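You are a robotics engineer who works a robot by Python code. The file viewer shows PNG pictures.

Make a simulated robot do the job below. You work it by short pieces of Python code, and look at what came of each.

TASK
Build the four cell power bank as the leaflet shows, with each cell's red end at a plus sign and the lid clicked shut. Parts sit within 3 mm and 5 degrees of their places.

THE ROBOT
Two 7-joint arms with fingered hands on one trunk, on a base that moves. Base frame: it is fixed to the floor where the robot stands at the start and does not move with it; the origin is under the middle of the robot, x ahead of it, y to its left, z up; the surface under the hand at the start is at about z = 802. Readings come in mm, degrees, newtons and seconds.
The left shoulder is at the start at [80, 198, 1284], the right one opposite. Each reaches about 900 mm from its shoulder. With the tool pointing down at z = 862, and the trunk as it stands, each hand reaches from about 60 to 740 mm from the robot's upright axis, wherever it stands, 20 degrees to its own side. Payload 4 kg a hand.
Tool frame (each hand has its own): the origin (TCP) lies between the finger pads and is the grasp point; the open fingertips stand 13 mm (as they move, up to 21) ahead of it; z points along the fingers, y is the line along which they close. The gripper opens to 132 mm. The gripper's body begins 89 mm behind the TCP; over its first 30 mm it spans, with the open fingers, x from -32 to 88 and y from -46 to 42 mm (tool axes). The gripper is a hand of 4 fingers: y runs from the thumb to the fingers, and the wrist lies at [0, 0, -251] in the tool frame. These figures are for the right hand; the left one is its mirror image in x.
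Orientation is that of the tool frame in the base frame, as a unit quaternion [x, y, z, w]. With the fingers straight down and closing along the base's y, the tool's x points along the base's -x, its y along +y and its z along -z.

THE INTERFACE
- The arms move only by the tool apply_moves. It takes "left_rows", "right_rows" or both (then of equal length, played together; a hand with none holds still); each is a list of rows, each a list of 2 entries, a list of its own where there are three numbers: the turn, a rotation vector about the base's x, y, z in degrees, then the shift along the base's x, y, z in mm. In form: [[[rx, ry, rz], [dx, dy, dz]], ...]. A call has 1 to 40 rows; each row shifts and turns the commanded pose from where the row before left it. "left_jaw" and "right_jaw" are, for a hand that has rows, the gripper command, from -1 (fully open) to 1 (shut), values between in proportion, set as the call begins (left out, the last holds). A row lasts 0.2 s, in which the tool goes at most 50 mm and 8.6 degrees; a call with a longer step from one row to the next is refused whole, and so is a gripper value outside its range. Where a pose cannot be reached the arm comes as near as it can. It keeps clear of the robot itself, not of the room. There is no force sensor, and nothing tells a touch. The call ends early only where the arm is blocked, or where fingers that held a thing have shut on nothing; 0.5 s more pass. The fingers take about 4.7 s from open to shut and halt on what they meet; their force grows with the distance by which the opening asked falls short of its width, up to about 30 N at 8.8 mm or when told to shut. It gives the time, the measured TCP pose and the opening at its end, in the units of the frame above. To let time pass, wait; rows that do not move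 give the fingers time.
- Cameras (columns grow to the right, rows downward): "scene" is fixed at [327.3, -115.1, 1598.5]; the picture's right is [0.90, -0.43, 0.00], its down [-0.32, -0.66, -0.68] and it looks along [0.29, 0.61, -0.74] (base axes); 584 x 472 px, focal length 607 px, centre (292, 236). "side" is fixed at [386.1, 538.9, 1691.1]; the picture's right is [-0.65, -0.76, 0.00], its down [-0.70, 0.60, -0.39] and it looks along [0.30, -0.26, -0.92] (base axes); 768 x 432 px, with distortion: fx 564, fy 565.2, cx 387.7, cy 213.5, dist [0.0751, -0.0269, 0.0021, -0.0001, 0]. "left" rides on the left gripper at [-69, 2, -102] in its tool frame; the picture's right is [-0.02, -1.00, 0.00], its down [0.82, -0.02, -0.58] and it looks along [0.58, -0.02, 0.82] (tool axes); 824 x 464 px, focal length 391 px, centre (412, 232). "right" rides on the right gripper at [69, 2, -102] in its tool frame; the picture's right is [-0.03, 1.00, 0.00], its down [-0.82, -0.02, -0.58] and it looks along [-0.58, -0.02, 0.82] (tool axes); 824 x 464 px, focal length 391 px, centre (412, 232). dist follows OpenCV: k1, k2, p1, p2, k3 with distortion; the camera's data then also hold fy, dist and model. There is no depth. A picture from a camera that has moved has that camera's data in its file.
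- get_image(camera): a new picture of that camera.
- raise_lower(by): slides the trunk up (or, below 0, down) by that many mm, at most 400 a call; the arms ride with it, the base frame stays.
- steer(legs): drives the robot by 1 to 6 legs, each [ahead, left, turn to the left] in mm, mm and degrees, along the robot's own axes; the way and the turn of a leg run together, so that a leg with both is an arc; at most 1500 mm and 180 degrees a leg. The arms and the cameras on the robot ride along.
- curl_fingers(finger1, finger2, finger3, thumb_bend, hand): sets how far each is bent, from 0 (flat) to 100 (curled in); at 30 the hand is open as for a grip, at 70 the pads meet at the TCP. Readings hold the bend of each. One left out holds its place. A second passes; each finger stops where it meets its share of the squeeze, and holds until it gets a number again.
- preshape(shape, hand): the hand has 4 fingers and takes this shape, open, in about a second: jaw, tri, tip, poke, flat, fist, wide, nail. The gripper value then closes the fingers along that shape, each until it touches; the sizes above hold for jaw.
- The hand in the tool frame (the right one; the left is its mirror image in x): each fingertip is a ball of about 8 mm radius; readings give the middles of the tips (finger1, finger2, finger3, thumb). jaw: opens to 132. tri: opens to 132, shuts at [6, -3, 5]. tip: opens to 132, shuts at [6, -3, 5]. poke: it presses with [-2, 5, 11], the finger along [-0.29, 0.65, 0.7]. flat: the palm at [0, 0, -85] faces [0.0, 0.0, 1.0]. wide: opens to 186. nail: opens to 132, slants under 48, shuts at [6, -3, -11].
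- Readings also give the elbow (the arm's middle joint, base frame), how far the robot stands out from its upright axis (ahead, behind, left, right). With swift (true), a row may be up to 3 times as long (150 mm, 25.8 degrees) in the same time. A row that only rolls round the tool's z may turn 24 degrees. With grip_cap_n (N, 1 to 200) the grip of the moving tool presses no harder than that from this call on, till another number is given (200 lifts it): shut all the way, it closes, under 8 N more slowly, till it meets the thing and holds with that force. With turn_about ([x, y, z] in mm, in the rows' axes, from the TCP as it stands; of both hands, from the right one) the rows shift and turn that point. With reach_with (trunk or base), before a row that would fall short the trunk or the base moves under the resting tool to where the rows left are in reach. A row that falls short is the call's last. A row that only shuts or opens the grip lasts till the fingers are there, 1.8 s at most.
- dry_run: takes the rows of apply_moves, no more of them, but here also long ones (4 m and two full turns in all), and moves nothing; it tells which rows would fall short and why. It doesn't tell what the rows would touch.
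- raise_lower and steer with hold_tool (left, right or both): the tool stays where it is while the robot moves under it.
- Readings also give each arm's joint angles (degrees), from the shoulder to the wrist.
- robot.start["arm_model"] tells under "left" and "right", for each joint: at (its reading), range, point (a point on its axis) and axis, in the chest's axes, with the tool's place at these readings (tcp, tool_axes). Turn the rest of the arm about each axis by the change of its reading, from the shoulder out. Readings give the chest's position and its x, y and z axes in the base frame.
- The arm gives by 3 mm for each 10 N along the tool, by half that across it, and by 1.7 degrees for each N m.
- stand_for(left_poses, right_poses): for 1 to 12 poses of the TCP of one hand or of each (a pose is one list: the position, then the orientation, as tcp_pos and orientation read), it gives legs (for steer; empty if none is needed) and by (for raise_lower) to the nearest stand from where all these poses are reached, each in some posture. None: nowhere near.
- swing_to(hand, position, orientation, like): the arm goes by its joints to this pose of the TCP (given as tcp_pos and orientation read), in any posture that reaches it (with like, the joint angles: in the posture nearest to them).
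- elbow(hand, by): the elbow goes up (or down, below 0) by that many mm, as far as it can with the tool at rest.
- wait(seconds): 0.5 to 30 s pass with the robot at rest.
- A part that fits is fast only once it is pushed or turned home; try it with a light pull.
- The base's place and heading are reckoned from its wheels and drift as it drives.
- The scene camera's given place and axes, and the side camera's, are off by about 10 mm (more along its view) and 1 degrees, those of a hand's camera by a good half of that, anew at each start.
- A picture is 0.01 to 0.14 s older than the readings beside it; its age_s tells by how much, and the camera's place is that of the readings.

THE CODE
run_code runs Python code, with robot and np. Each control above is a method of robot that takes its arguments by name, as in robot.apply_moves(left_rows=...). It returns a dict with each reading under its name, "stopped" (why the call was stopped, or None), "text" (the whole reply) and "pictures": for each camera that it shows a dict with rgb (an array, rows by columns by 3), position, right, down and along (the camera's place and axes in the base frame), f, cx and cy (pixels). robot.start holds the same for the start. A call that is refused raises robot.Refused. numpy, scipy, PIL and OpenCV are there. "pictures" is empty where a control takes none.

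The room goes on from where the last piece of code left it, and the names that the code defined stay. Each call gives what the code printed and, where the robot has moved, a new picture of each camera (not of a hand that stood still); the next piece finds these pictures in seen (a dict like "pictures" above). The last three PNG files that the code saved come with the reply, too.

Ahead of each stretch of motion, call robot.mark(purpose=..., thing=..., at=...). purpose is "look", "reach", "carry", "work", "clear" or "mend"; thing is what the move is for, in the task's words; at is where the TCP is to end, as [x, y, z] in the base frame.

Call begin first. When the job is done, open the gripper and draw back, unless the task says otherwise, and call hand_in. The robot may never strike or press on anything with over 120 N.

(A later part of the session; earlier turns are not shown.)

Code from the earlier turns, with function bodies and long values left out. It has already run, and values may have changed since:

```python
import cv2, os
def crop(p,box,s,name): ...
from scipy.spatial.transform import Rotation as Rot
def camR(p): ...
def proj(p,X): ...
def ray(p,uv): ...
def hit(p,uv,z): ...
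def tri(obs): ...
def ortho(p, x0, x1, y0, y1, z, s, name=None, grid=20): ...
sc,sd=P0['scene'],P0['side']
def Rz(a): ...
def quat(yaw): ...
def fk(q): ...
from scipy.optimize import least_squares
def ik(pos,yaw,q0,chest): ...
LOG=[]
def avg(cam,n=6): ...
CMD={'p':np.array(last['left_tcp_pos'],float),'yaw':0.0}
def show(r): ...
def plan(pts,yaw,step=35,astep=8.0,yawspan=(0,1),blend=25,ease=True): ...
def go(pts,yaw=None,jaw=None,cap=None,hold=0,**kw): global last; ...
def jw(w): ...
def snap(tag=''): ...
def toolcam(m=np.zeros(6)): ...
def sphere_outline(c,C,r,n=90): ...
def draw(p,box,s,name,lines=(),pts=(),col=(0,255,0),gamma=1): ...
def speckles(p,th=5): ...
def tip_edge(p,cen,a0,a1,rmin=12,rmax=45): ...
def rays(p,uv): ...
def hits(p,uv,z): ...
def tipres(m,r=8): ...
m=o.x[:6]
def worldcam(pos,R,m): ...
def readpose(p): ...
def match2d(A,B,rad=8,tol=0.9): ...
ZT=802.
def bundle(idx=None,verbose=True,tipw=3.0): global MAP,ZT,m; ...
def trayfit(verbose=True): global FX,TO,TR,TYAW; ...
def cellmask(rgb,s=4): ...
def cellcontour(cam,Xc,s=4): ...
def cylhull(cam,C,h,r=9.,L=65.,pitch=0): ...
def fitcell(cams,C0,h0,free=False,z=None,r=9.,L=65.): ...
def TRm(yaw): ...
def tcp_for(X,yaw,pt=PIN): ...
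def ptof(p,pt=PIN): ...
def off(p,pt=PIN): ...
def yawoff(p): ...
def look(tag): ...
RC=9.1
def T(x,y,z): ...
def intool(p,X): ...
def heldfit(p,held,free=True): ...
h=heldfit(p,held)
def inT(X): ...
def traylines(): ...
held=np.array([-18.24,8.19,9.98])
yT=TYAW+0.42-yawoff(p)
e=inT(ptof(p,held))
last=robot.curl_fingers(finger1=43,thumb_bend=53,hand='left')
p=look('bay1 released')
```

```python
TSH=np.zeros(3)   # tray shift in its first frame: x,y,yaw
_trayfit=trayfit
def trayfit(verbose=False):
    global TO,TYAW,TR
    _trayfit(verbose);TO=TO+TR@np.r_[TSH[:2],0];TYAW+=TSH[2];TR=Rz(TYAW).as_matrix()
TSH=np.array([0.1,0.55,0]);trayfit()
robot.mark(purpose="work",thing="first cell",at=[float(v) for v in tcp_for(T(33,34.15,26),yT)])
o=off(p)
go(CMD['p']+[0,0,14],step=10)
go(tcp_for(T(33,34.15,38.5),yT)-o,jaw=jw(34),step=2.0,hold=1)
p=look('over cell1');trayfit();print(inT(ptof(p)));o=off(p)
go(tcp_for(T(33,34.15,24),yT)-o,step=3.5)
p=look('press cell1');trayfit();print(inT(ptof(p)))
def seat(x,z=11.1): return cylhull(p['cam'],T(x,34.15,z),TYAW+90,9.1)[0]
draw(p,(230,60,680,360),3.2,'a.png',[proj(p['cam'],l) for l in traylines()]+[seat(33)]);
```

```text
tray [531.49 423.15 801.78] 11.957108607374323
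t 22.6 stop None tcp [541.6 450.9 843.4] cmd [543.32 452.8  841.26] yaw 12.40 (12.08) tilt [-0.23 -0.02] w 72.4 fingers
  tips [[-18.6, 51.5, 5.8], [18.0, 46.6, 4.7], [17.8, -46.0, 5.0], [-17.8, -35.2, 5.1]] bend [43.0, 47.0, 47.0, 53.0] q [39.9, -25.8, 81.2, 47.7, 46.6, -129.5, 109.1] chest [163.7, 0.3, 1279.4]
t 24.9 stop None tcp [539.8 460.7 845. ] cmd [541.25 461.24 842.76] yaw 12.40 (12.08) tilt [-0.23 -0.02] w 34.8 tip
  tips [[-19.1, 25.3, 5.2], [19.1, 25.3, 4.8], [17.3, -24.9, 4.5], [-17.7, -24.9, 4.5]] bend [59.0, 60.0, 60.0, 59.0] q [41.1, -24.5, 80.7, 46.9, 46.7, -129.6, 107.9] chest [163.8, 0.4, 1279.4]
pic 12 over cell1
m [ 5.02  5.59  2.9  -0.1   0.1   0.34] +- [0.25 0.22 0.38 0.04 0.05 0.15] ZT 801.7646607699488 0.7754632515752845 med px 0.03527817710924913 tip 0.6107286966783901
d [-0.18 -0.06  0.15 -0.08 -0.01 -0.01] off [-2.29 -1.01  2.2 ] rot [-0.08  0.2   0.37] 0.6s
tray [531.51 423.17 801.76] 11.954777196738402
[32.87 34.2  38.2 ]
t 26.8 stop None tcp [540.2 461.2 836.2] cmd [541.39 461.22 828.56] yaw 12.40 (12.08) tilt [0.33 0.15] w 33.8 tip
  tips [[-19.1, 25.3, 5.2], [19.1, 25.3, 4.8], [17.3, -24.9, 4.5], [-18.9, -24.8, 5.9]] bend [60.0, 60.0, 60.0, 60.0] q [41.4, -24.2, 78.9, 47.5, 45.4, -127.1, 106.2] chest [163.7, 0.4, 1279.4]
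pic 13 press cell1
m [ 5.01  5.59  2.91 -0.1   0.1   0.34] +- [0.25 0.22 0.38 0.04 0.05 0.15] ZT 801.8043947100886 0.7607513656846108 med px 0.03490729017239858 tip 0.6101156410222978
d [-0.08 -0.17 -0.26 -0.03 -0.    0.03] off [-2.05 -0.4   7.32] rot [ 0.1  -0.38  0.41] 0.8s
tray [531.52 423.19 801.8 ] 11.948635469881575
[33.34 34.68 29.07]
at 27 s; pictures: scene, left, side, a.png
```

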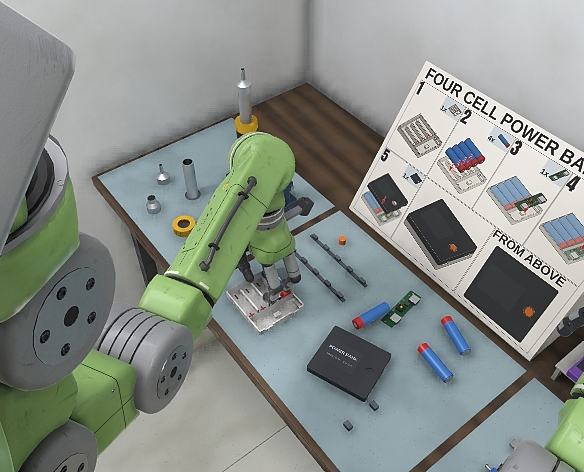

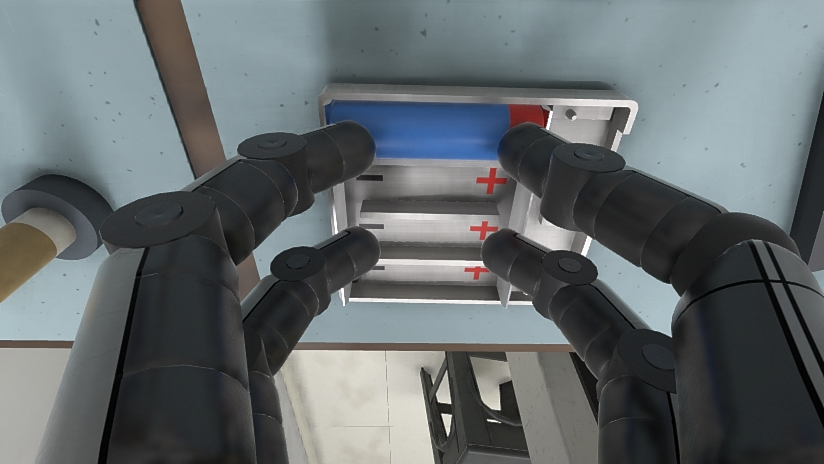

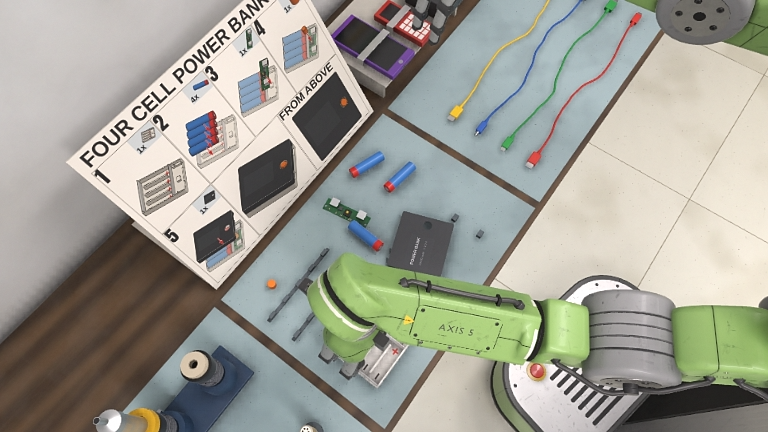

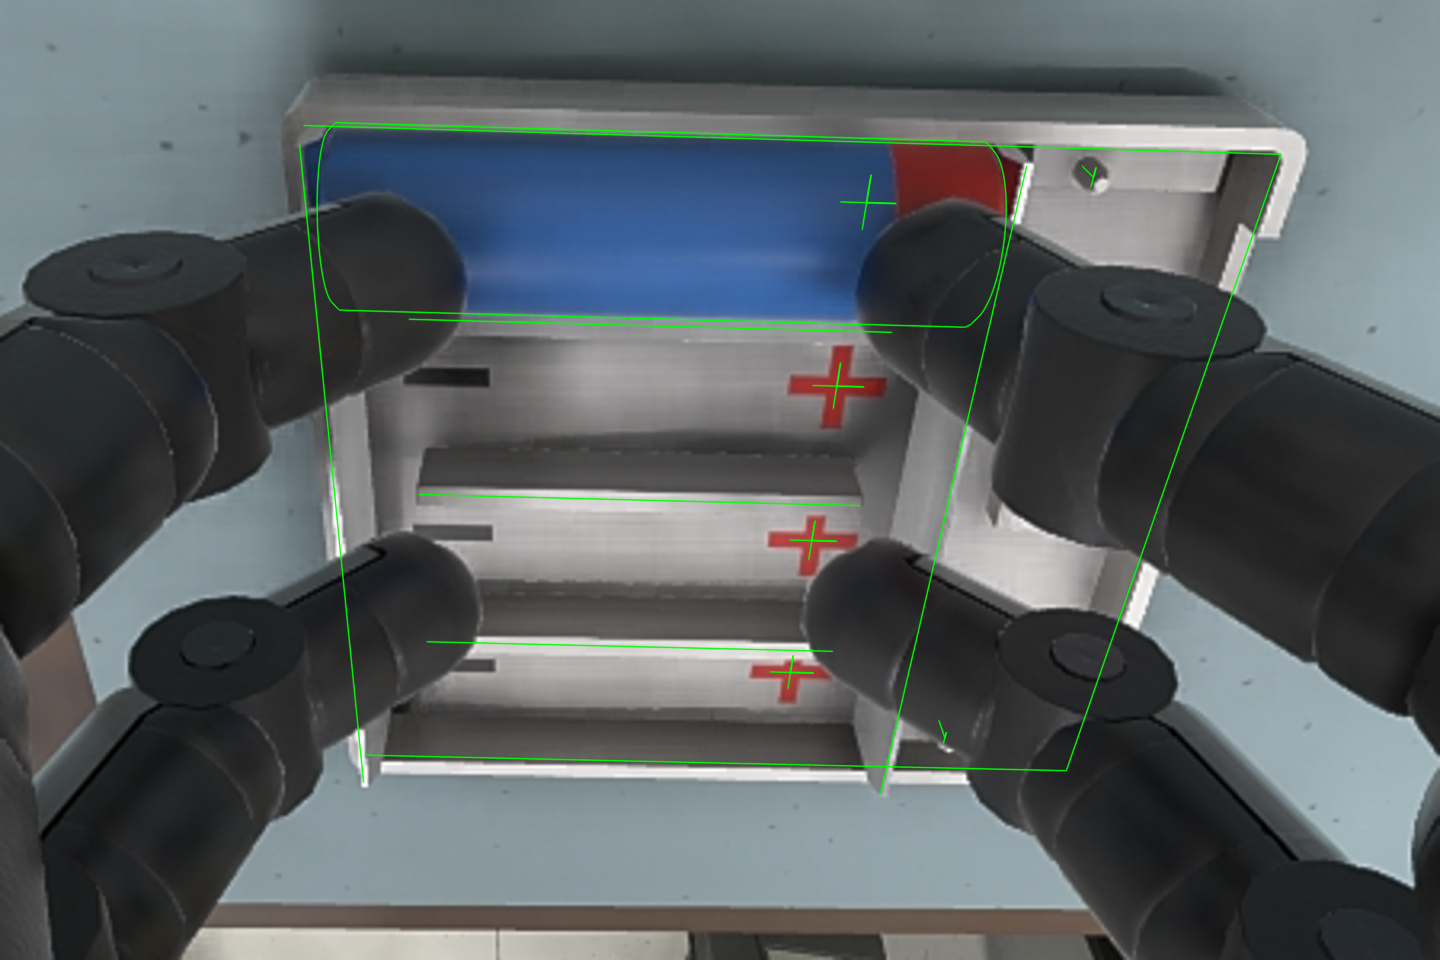

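```python
go(CMD['p']+[0,0,-3],step=2)
p=look('press cell1 b');trayfit();print(inT(ptof(p)))
draw(p,(300,70,600,200),4.5,'a.png',[seat(33)]);
```

```text
t 27.5 stop None tcp [540.3 461.5 836.1] cmd [541.39 461.22 825.56] yaw 12.40 (12.08) tilt [0.54 0.29] w 33.8 tip
  tips [[-19.1, 25.3, 5.2], [19.1, 25.3, 4.8], [17.3, -24.9, 4.5], [-17.9, -26.1, 4.7]] bend [60.0, 60.0, 60.0, 60.0] q [41.3, -24.1, 78.6, 47.6, 45.1, -126.7, 106.0] chest [162.0, 0.9, 1279.6]
pic 14 press cell1 b
m [ 5.04  5.58  2.93 -0.1   0.1   0.36] +- [0.25 0.21 0.38 0.04 0.04 0.15] ZT 801.87212805057 0.7484004660921909 med px 0.03474386218251964 tip 0.6081491691191452
d [-0.8  -0.32 -0.37  0.03  0.02  0.05] off [-1.86 -0.11 10.34] rot [ 0.3  -0.53  0.41] 1.1s
tray [531.61 423.26 801.87] 11.933350542607908
[33.48 34.9  29.03]
at 28 s; pictures: scene, side, a.png
```

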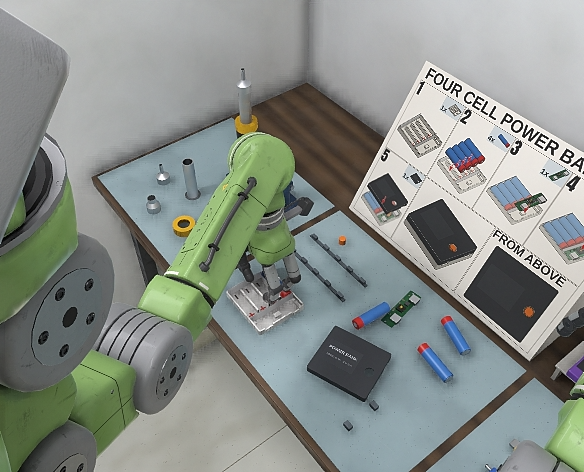

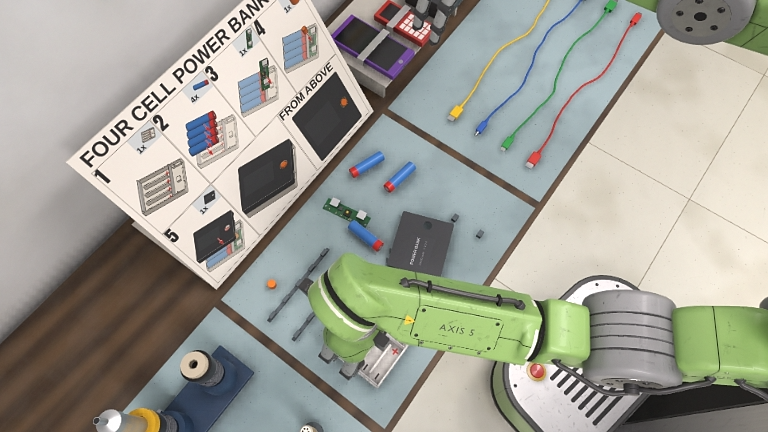

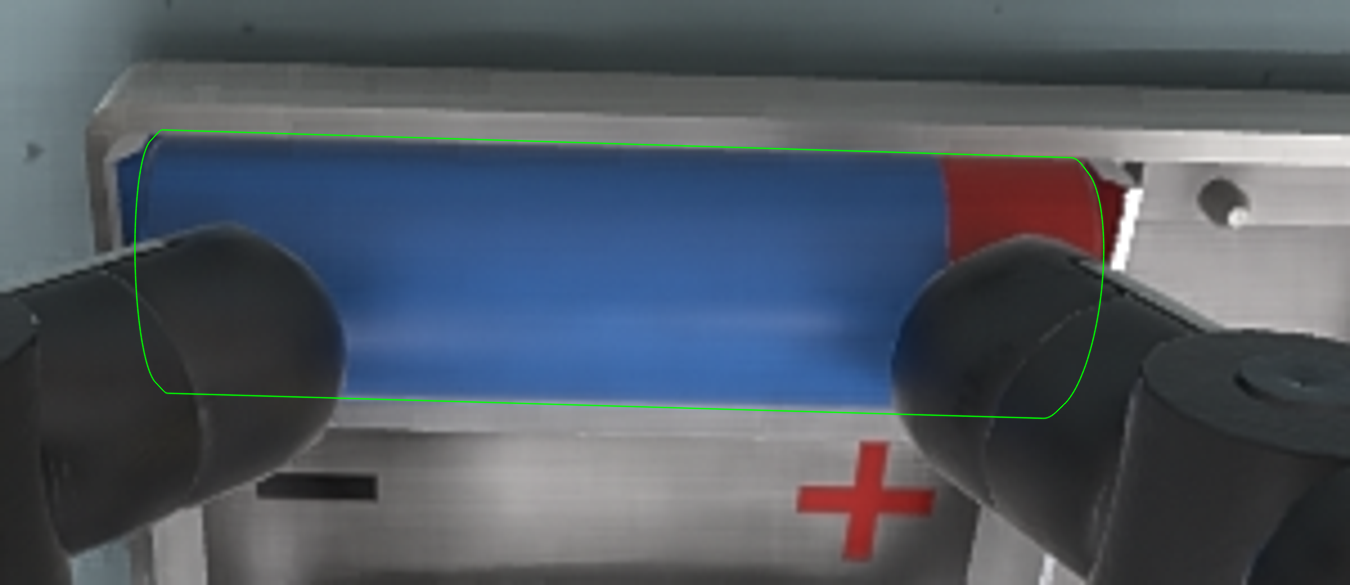

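```python
def adj(c,x):
    d=dict(c);R=camR(c)@Rot.from_rotvec(np.radians(x[3:])).as_matrix().T
    d.update(position=c['position']+x[:3],right=R[0],down=R[1],along=R[2]);return d
cc=lambda u,v:(240+u/4,130+v/4)
K=[(FX['plus1'][0],cc(487,781)),(FX['plus2'][0],cc(531,815)),(FX['plus3'][0],cc(576,850)),(FX['plus4'][0],cc(622,886)),(np.array([730.9,440.25,811]),cc(226,464)),(np.array([705.5,508.4,812.7]),cc(125,614))]
K.append((hit(LOG[3]['cam'],(183,54),ZT+7.5),cc(379,289)))
o_=least_squares(lambda x:np.r_[np.concatenate([proj(adj(sd,x),X)-uv for X,uv in K])/.4,x[:3]/10,x[3:]/1],np.zeros(6));print(o_.x,o_.fun)
SDX=o_.x;SD=adj(sd,SDX)
Bc=fitcell([SD],[672,342,811],189);Cc=fitcell([SD],[772,252,811],84);Dc=fitcell([SD],[714,226,811],95)
ortho(SD,500,850,160,440,ZT+9,3,'a.png');
```

```text
[ 2.5  -1.24 -3.68 -0.24 -0.17  0.06] [ 0.01 -0.08  0.11  0.13  0.12  0.14 -0.29 -0.25 -0.59  0.34  0.34 -0.15  0.29 -0.13  0.25 -0.12 -0.37 -0.24 -0.17  0.06]
cell [671.23 341.75 189.28] med res 0.46
cell [771.97 253.8   83.86] med res 0.28
cell [715.47 225.68  95.05] med res 0.3
at 28 s; pictures: a.png
```

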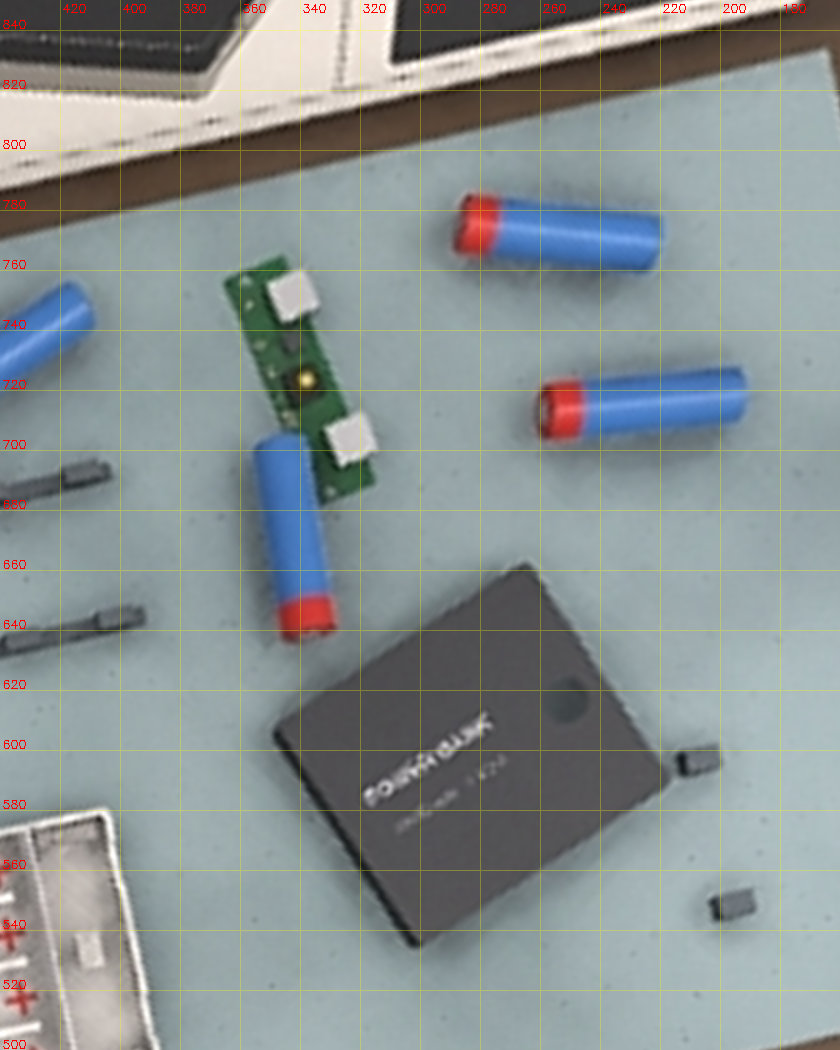

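```python
O0=np.array([-2,-0.8,2.2])
robot.mark(purpose="clear",thing="first cell",at=[float(v) for v in CMD['p']+[2,-1,26]])
go(CMD['p']+[0,0,24],step=14)
p=look('cell1 seated');trayfit()
draw(p,(260,30,660,300),3.2,'a.png',[proj(p['cam'],l) for l in traylines()]+[seat(33)]);
yB=Bc[1]-270;gB=np.r_[Bc[0][:2],ZT+RC+4.8]
robot.mark(purpose="reach",thing="second cell",at=[float(v) for v in tcp_for(gB,yB)])
go([[600,410,872],tcp_for(gB+[0,0,30],yB)-O0],yaw=yB,jaw=jw(73),blend=70,step=25)
p=look('pre B')
Bc=fitcell([p['cam']],Bc[0],Bc[1],free=True,z=ZT+RC);print(ptof(p))
draw(p,(80,0,480,220),3.4,'b.png',[cylhull(p['cam'],*Bc)[0]]);
```

```text
t 28.5 stop None tcp [539.8 460.3 853.9] cmd [541.39 461.22 849.56] yaw 12.52 (12.08) tilt [-0.11 -0.01] w 33.8 tip
  tips [[-19.1, 25.3, 5.2], [19.1, 25.3, 4.8], [17.3, -24.9, 4.5], [-17.9, -24.4, 4.6]] bend [60.0, 60.0, 60.0, 60.0] q [41.2, -24.9, 82.6, 46.2, 47.4, -130.6, 108.5] chest [164.0, 3.0, 1279.5]
pic 15 cell1 seated
m [ 5.05  5.6   2.95 -0.1   0.1   0.35] +- [0.25 0.21 0.38 0.04 0.04 0.15] ZT 801.9047514404507 0.74299493151103 med px 0.03496275722822722 tip 0.6079526763398477
d [-0.76  0.42  0.1  -0.01  0.   -0.01] off [-2.63 -0.64  3.73] rot [-0.03  0.14  0.4 ] 1.4s
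tray [531.7  423.24 801.9 ] 11.936083801453272
t 31.5 stop None tcp [667.4 359.  852.4] cmd [670.33 360.31 848.6 ] yaw -80.76 (-80.72) tilt [-0.17  0.15] w 73.1 tip
  tips [[-18.2, 44.9, 4.7], [18.0, 44.0, 6.6], [17.5, -43.5, 4.8], [-18.1, -44.2, 7.0]] bend [48.0, 48.0, 48.0, 48.0] q [20.4, -4.6, 64.6, 46.0, 49.7, -134.3, 38.4] chest [164.6, 2.7, 1276.4]
pic 16 pre B
m [ 5.09  5.63  2.99 -0.1   0.1   0.39] +- [0.23 0.2  0.37 0.03 0.04 0.14] ZT 801.6711358470462 0.6403737643440995 med px 0.036572249918392405 tip 0.6094779316461739
d [ 0.59  0.6   0.25  0.02 -0.01 -0.01] off [-3.14 -0.76  3.54] rot [ 0.19  0.15 -0.05] 1.2s
cell [670.47 342.09 189.21   8.81  64.96] med res 0.16
[670.09 341.79 847.15]
at 31 s; pictures: scene, left, side, a.png, b.png
```

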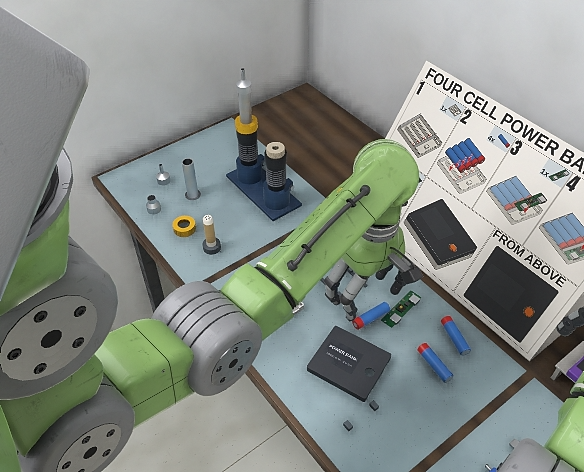

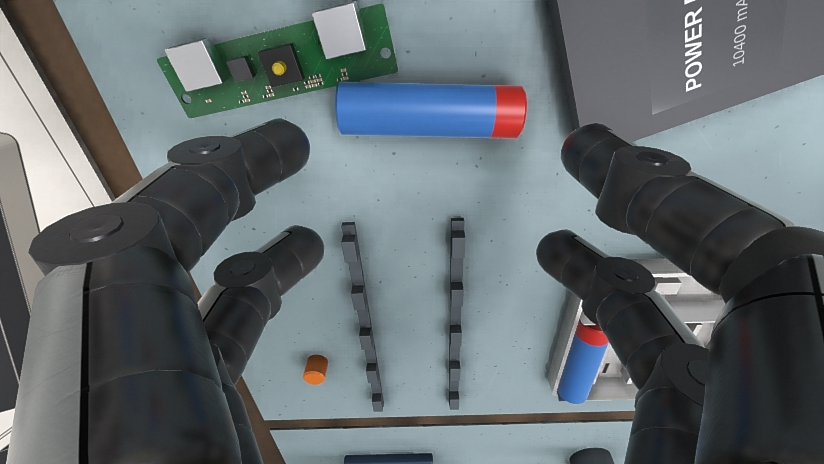

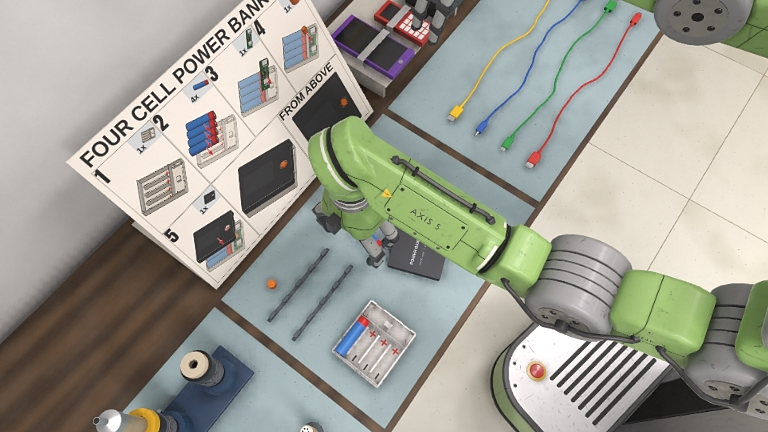

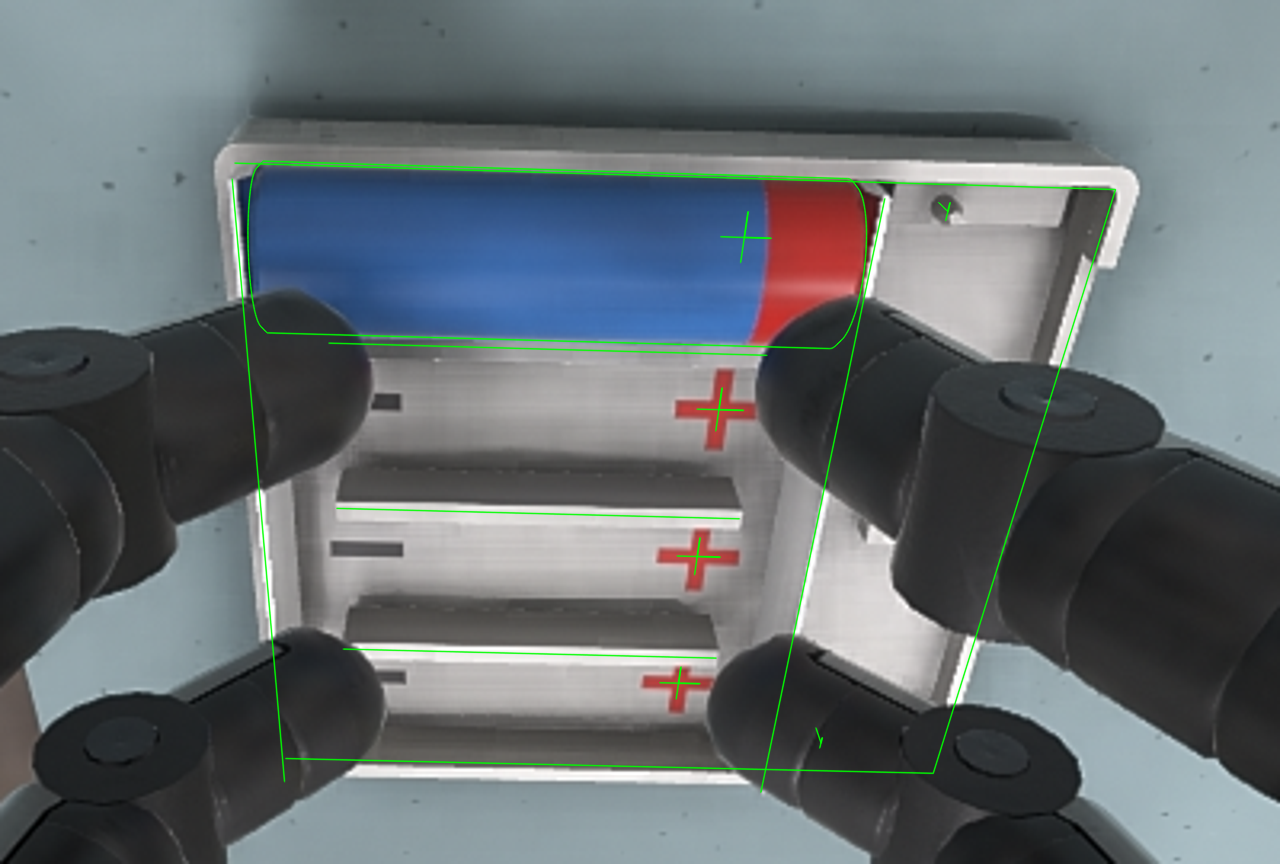

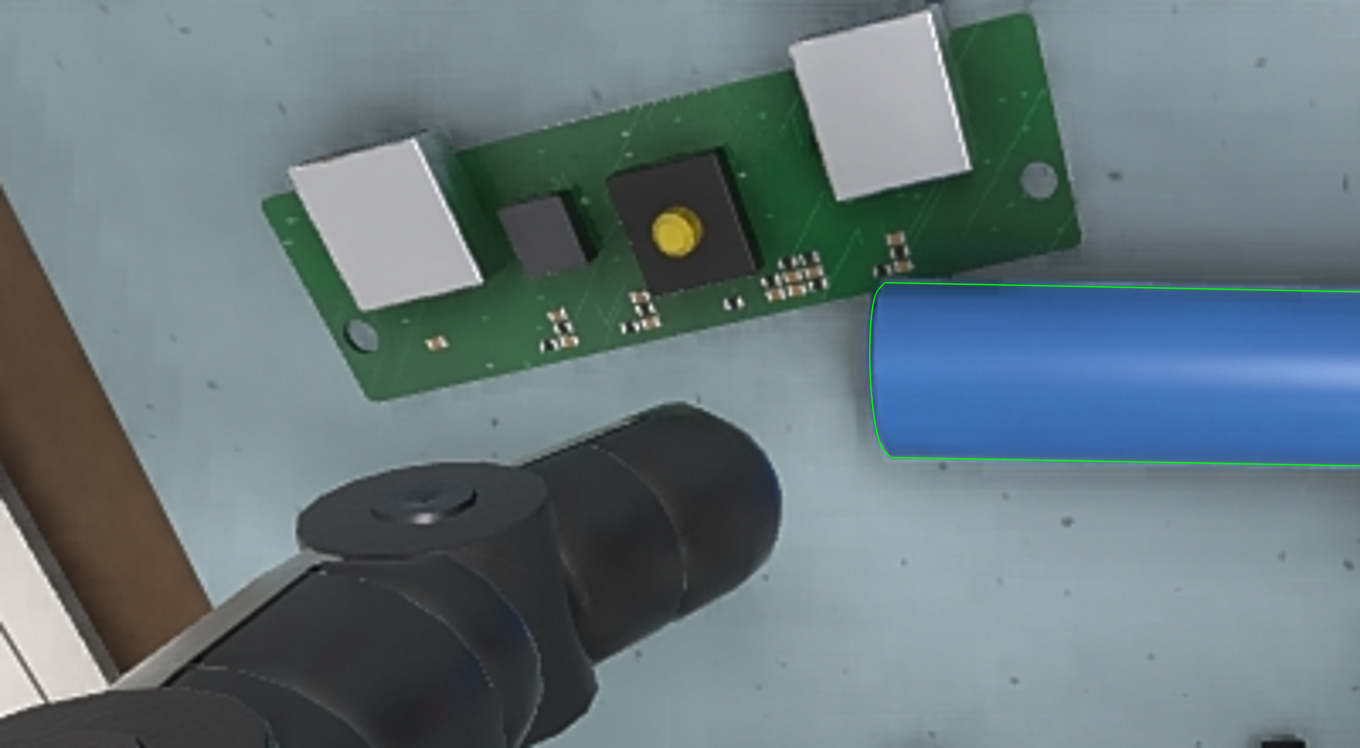

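```python
c=p['cam'];yB=Bc[1]-270-yawoff(p);gB=np.r_[Bc[0][:2],ZT+RC+4.8]
GP=np.array([-18,0.8,5.])
e1,e2=hit(c,(543,0),ZT),hit(c,(575,128),ZT)
th=tcp_for(gB,yB,GP)+TRm(yB)@[-18,-44.5,5];f1=tcp_for(gB,yB,GP)+TRm(yB)@[-18,44.5,5]
dl=abs(np.cross(e2-e1,th-e1)[2])/np.linalg.norm(e2-e1);print(e1,e2,th,dl,f1,hit(c,(279,68),ZT+8))
if dl>9.5:
    go(tcp_for(gB,yB,GP)-off(p),yaw=yB,step=9)
    p=look('at B');print(ptof(p,GP),gB)
    Bc=fitcell([p['cam']],Bc[0],Bc[1],free=True,z=ZT+RC);print(intool(p,Bc[0]))
```

```text
[640.51 302.32 801.67] [611.97 341.42 801.67] [625.76 334.8  815.57] 7.243776580761239 [713.6  349.12 815.57] [724.22 337.18 809.67]
at 31 s; pictures: none, as the robot has not moved
```

```python
draw(p,(520,0,680,150),7,'a.png',gamma=.6);
draw(LOG[8],(724,0,824,250),4.5,'b.png',gamma=.6);
draw(LOG[0],(684,0,824,100),8,'c.png',gamma=.6);
```

```text
at 31 s; pictures: a.png, b.png, c.png
```

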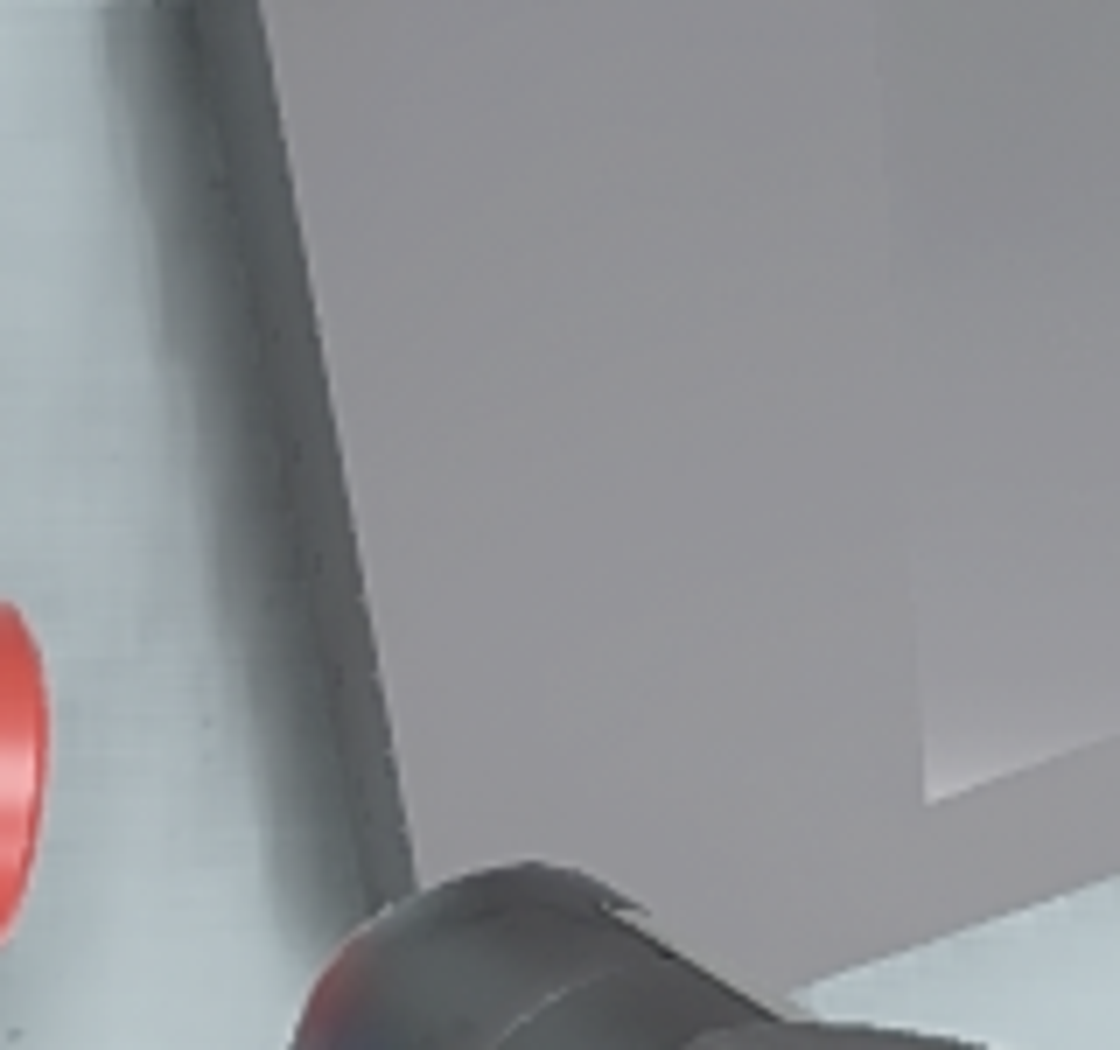

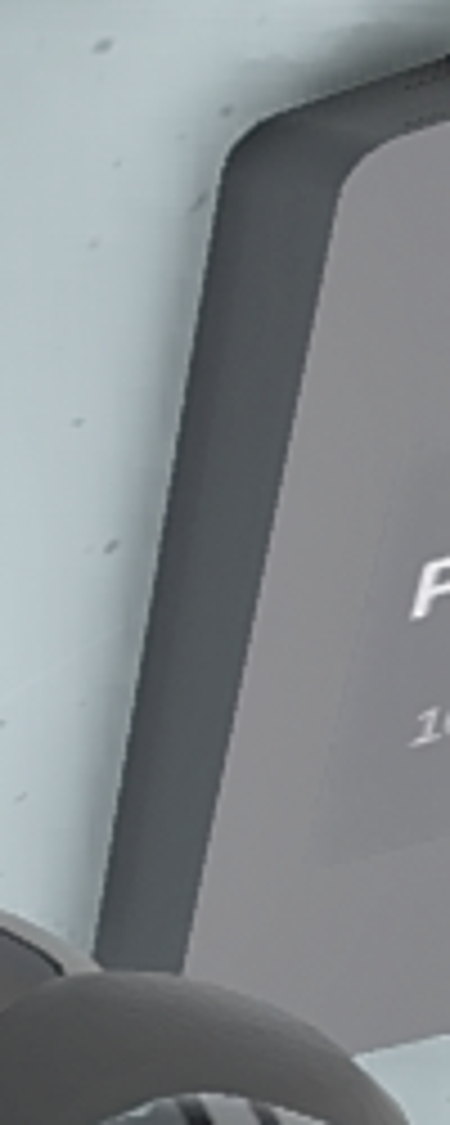

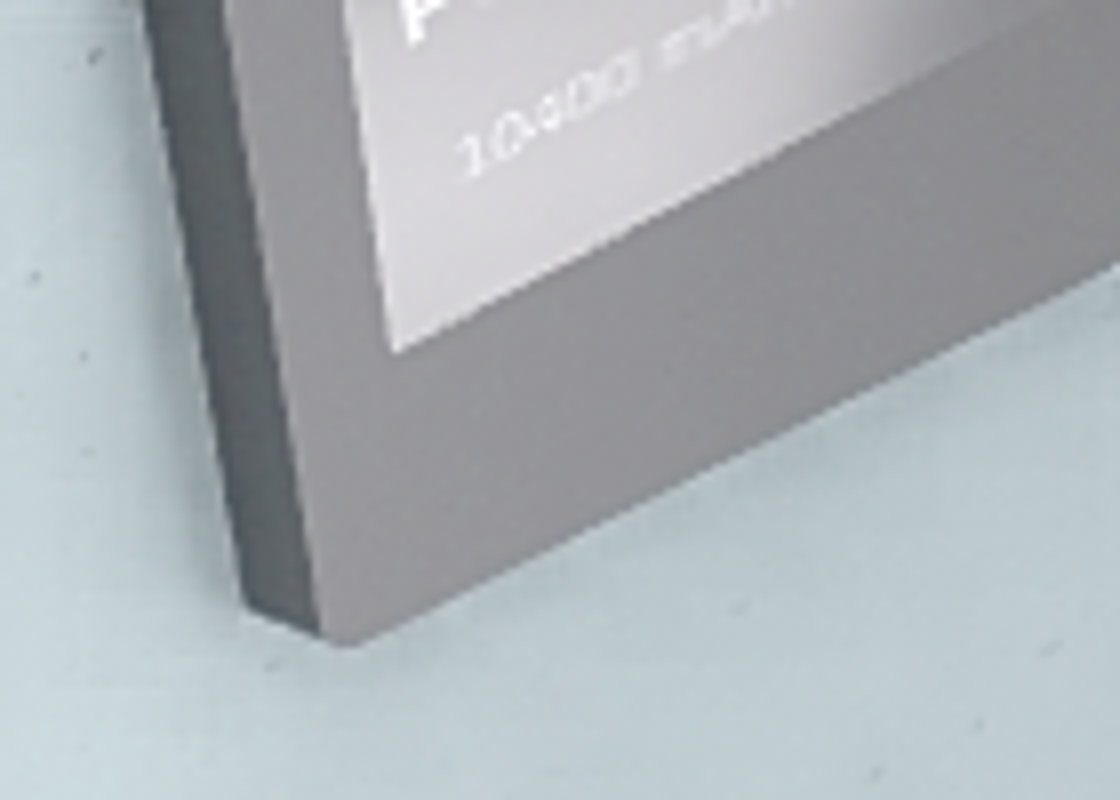

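```python
X,e=tri([(LOG[8]['cam'],(724+307/4.5,870/4.5)),(LOG[0]['cam'],(684+393/8,355/8))]);print(X-[0,0,ZT],e)
X,e=tri([(LOG[8]['cam'],(724+416/4.5,617/4.5)),(LOG[0]['cam'],(684+412/8,44/8)),(c,(702.5,90))]);print(X-[0,0,ZT],e)
HL=X[2]-ZT
e1,e2=hit(c,(520+261/7,0),ZT+HL),hit(c,(520+416/7,885/7),ZT+HL)
for gy in (0.8,0,-1):
    GP=np.array([-18,gy,5.]);th=tcp_for(gB,yB,GP)+TRm(yB)@[-18,-44.5,5]
    print(gy,abs(np.cross(e2-e1,th-e1)[2])/np.linalg.norm(e2-e1))
```

```text
[559.12 306.3   11.25] [array([-0.91,  0.64]), array([ 0.42, -0.55])]
[581.37 317.37  12.7 ] [array([0.53, 0.81]), array([-0.27,  0.05]), array([-0.97, -0.03])]
0.8 6.342695838477812
0 7.074916859167886
-1 7.990193135030348
at 31 s; pictures: none, as the robot has not moved
```

```python
GP=np.array([-18,-0.5,5.])
go(tcp_for(gB+[0,0,11],yB,GP)-off(p),yaw=yB,jaw=jw(69),step=9)
p=look('near B');print(ptof(p,GP),gB)
Bc=fitcell([p['cam']],Bc[0],Bc[1],free=True,z=ZT+RC);gB=np.r_[Bc[0][:2],ZT+RC+4.8]
go(tcp_for(gB,yB,GP)-off(p),step=6)
p=look('at B');print(ptof(p,GP),gB)
Bc=fitcell([p['cam']],Bc[0],Bc[1],free=True,z=ZT+RC);print(intool(p,Bc[0]))
```

```text
t 32.6 stop None tcp [667.6 359.4 830.8] cmd [671.21 360.69 828.03] yaw -80.76 (-80.74) tilt [-0.17  0.15] w 68.8 tip
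  tips [[-18.2, 43.7, 5.2], [18.1, 41.9, 6.2], [18.3, -42.3, 4.2], [-17.9, -43.0, 5.9]] bend [49.0, 49.0, 49.0, 49.0] q [20.3, -3.9, 60.9, 46.6, 46.9, -130.1, 35.8] chest [164.5, 2.7, 1276.4]
pic 17 near B
m [ 5.07  5.63  2.98 -0.11  0.1   0.43] +- [0.22 0.19 0.37 0.03 0.04 0.13] ZT 801.6765597496279 0.5849782120080048 med px 0.036412151432149334 tip 0.6133815635695908
d [ 0.7   0.26 -0.04 -0.01 -0.02 -0.  ] off [-3.37 -1.71  2.6 ] rot [ 0.17  0.17 -0.06] 2.0s
[670.24 341.13 825.63] [670.47 342.09 815.57]
cell [670.32 342.05 189.09   8.77  64.71] med res 0.19
t 33.3 stop None tcp [670.8 360.  820.6] cmd [671.29 361.61 817.98] yaw -80.76 (-80.74) tilt [-0.25  0.06] w 68.8 tip
  tips [[-18.2, 43.7, 5.2], [18.1, 41.9, 6.2], [17.9, -43.3, 5.6], [-17.9, -43.0, 5.9]] bend [49.0, 49.0, 49.0, 49.0] q [20.4, -3.3, 59.2, 45.5, 44.7, -126.6, 33.5] chest [164.6, 2.5, 1280.5]
pic 18 at B
m [ 5.09  5.63  2.99 -0.11  0.1   0.41] +- [0.21 0.19 0.37 0.03 0.03 0.12] ZT 801.6930847845831 0.5499829086821928 med px 0.03667937546310747 tip 0.6108168142330612
d [-0.41 -0.01 -0.42  0.02 -0.01  0.01] off [-1.95 -1.39  2.19] rot [ 0.11  0.22 -0.03] 1.2s
[671.74 342.38 815.17] [670.32 342.05 815.58]
cell [670.05 343.64 189.07   8.76  64.88] med res 0.18
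[-16.49  -1.95   9.39]
at 33 s; pictures: scene, left, side
```

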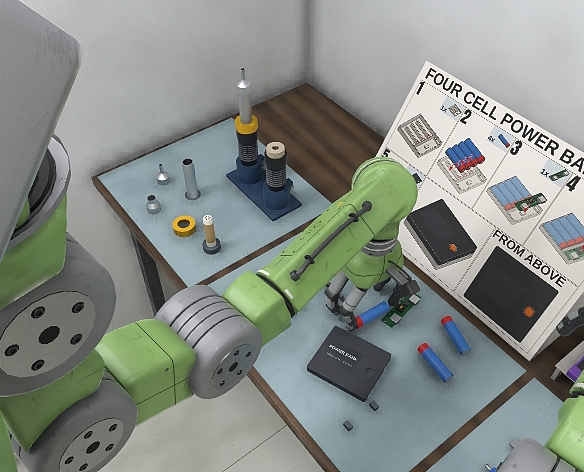

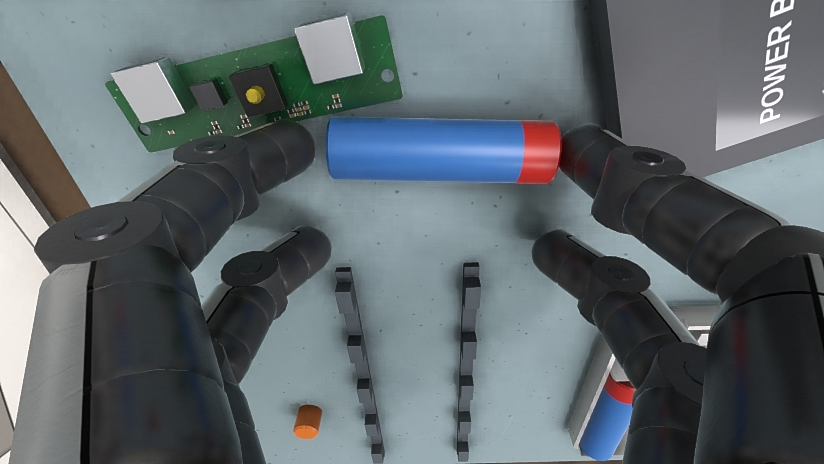

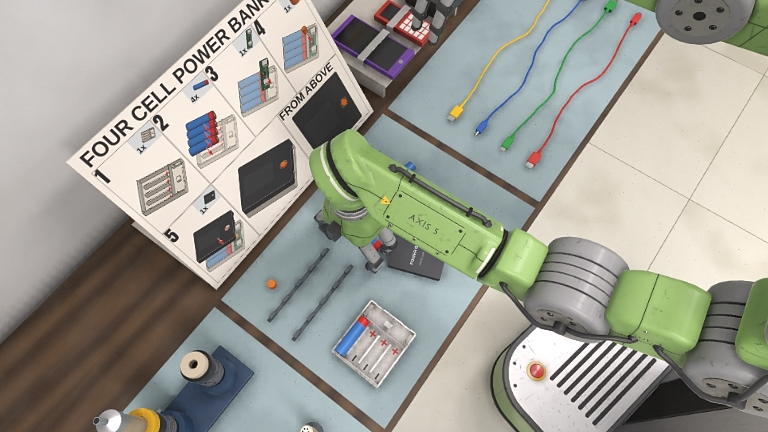

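```python
def heldfit(p,held):
    # edges are sought only near the predicted outline, so that signs or cells behind do not count
    c=toolcam(m);c['rgb']=p['rgb'];s=4
    M=cv2.morphologyEx(cellmask(p['rgb'],s).astype(np.uint8),cv2.MORPH_CLOSE,np.ones((5,13),np.uint8))
    cs,_=cv2.findContours(M,cv2.RETR_EXTERNAL,cv2.CHAIN_APPROX_NONE);allp=(np.vstack([k[:,0] for k in cs])[::3]+.5)/s
    x=np.array([held[0],held[1],90.3,held[2]])
    def dist(x,e):
        _,eq=cylhull(c,np.array([x[0],x[1],x[3]]),x[2],8.82,64.5);return (e@eq[:,:2].T+eq[:,2]).max(1)
    for tol in (9,3,1.2):
        e=allp[np.abs(dist(x,allp))<tol]
        o=least_squares(lambda x:np.r_[dist(x,e),(x[3]-held[2])*1],x,loss='cauchy',f_scale=tol/4);x=o.x
    print('in hand x,y,h,z',x,len(e),np.median(np.abs(o.fun)).round(2));return x
def pinch_lift(cell,bx,name,lift=(0,0,28)):
    global last,p,held,h
    last=robot.curl_fingers(finger1=56,thumb_bend=56,hand='left');show(last)
    p=look('grip '+name);cell=fitcell([p['cam']],cell[0],cell[1],free=True,z=ZT+RC);held=intool(p,cell[0]);print(held)
    robot.mark(purpose="carry",thing=name,at=[float(v) for v in tcp_for(T(bx,34.2,18),TYAW,held)])
    go(CMD['p']+lift,step=12)
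    p=look('lift '+name);h=heldfit(p,held);h2=np.array([h[0],h[1],h[3]]);assert np.linalg.norm(h2-held)<3;held=h2
def to_bay(bx,via):
    global p,held,h,yT
    trayfit();yT=TYAW+(h[2]-90)-0.35
    go([via,tcp_for(T(bx,34.15,31),yT,held)-[-2.6,-1.1,2.6]],yaw=yT,blend=80,step=25)
    p=look('over bay');trayfit();h=heldfit(p,held);held=np.array([h[0],h[1],h[3]])
    print('cell in tray frame',inT(ptof(p,held)),'dyaw',CMD['yaw']+yawoff(p)-(h[2]-90)-TYAW)
    draw(p,(230,40,680,340),3.2,'a.png',[proj(p['cam'],l) for l in traylines()]+[cylhull(toolcam(m),held,h[2],9.1)[0]]);
pinch_lift(Bc,11,'second cell')
to_bay(11,[595,410,862])
```

```text
t 34.4 stop None tcp [670.4 360.  821.1] cmd [671.29 361.61 817.98] yaw -80.76 (-80.74) tilt [-0.17  0.15] w 60.7 fingers
  tips [[-17.7, 45.7, 5.2], [18.1, 41.9, 6.2], [17.9, -43.3, 5.6], [-17.2, -30.0, 5.3]] bend [47.0, 49.0, 49.0, 57.0] q [20.4, -3.4, 59.2, 45.6, 44.7, -126.6, 33.4] chest [164.2, 2.4, 1280.5]
pic 19 grip second cell
m [ 5.11  5.63  3.01 -0.11  0.1   0.39] +- [0.21 0.19 0.37 0.03 0.03 0.12] ZT 801.631750409436 0.5259539352264087 med px 0.03736714185737314 tip 0.6089977407572221
d [-0.72  0.22 -0.24  0.01 -0.02 -0.07] off [-2.08 -1.47  2.73] rot [ 0.15  0.1  -0.06] 1.1s
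cell [604.01 333.58 188.81   8.73 217.29] med res 0.32
[-15.82 -68.62  10.07]
t 35.7 stop None tcp [669.6 361.3 849.6] cmd [671.29 361.61 845.98] yaw -80.76 (-80.74) tilt [-0.17  0.15] w 60.7 fingers
  tips [[-18.1, 46.9, 5.0], [18.1, 41.9, 6.2], [17.9, -43.3, 5.6], [-18.0, -29.3, 4.7]] bend [46.0, 49.0, 49.0, 57.0] q [20.5, -4.4, 64.3, 44.6, 47.9, -131.7, 36.7] chest [164.5, 2.5, 1280.5]
pic 20 lift second cell
m [ 5.1   5.62  3.02 -0.11  0.11  0.38] +- [0.21 0.19 0.37 0.03 0.03 0.12] ZT 801.6409117378162 0.5104882676814123 med px 0.03809545679633443 tip 0.6090831854277508
d [-0.2   0.02 -0.37  0.03 -0.05 -0.06] off [-2.46 -1.27  2.4 ] rot [ 0.17  0.15 -0.03] 0.7s
in hand x,y,h,z [-15.82 -68.62  90.3   10.07] 0 0.0
tray [531.47 423.21 801.64] 11.911514412173846
t 39.2 stop None tcp [505.8 524.9 842.9] cmd [508.19 524.46 840.11] yaw 11.93 (11.86) tilt [-0.1  -0.13] w 60.7 fingers
  tips [[-18.1, 46.9, 5.0], [18.1, 41.9, 6.2], [17.9, -43.3, 5.6], [-17.8, -29.4, 3.9]] bend [46.0, 49.0, 49.0, 57.0] q [50.9, -18.9, 81.3, 38.1, 44.1, -125.3, 95.0] chest [164.7, 1.1, 1279.8]
pic 21 over bay
m [ 5.11  5.62  3.02 -0.11  0.11  0.39] +- [0.21 0.19 0.37 0.03 0.03 0.11] ZT 801.6029107465881 0.5005164803486556 med px 0.038023113541267334 tip 0.6084468826273014
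d [-0.12 -0.42  0.11 -0.04 -0.01  0.02] off [-3.4  -0.42  2.78] rot [-0.18  0.08  0.16] 1.4s
tray [531.46 423.26 801.6 ] 11.896380551148349
in hand x,y,h,z [-11.57 -80.94  90.17  22.82] 47 0.12
cell in tray frame [ 6.29 22.54 18.71] dyaw -0.03951344073622387
at 39 s; pictures: scene, left, side, a.png
```

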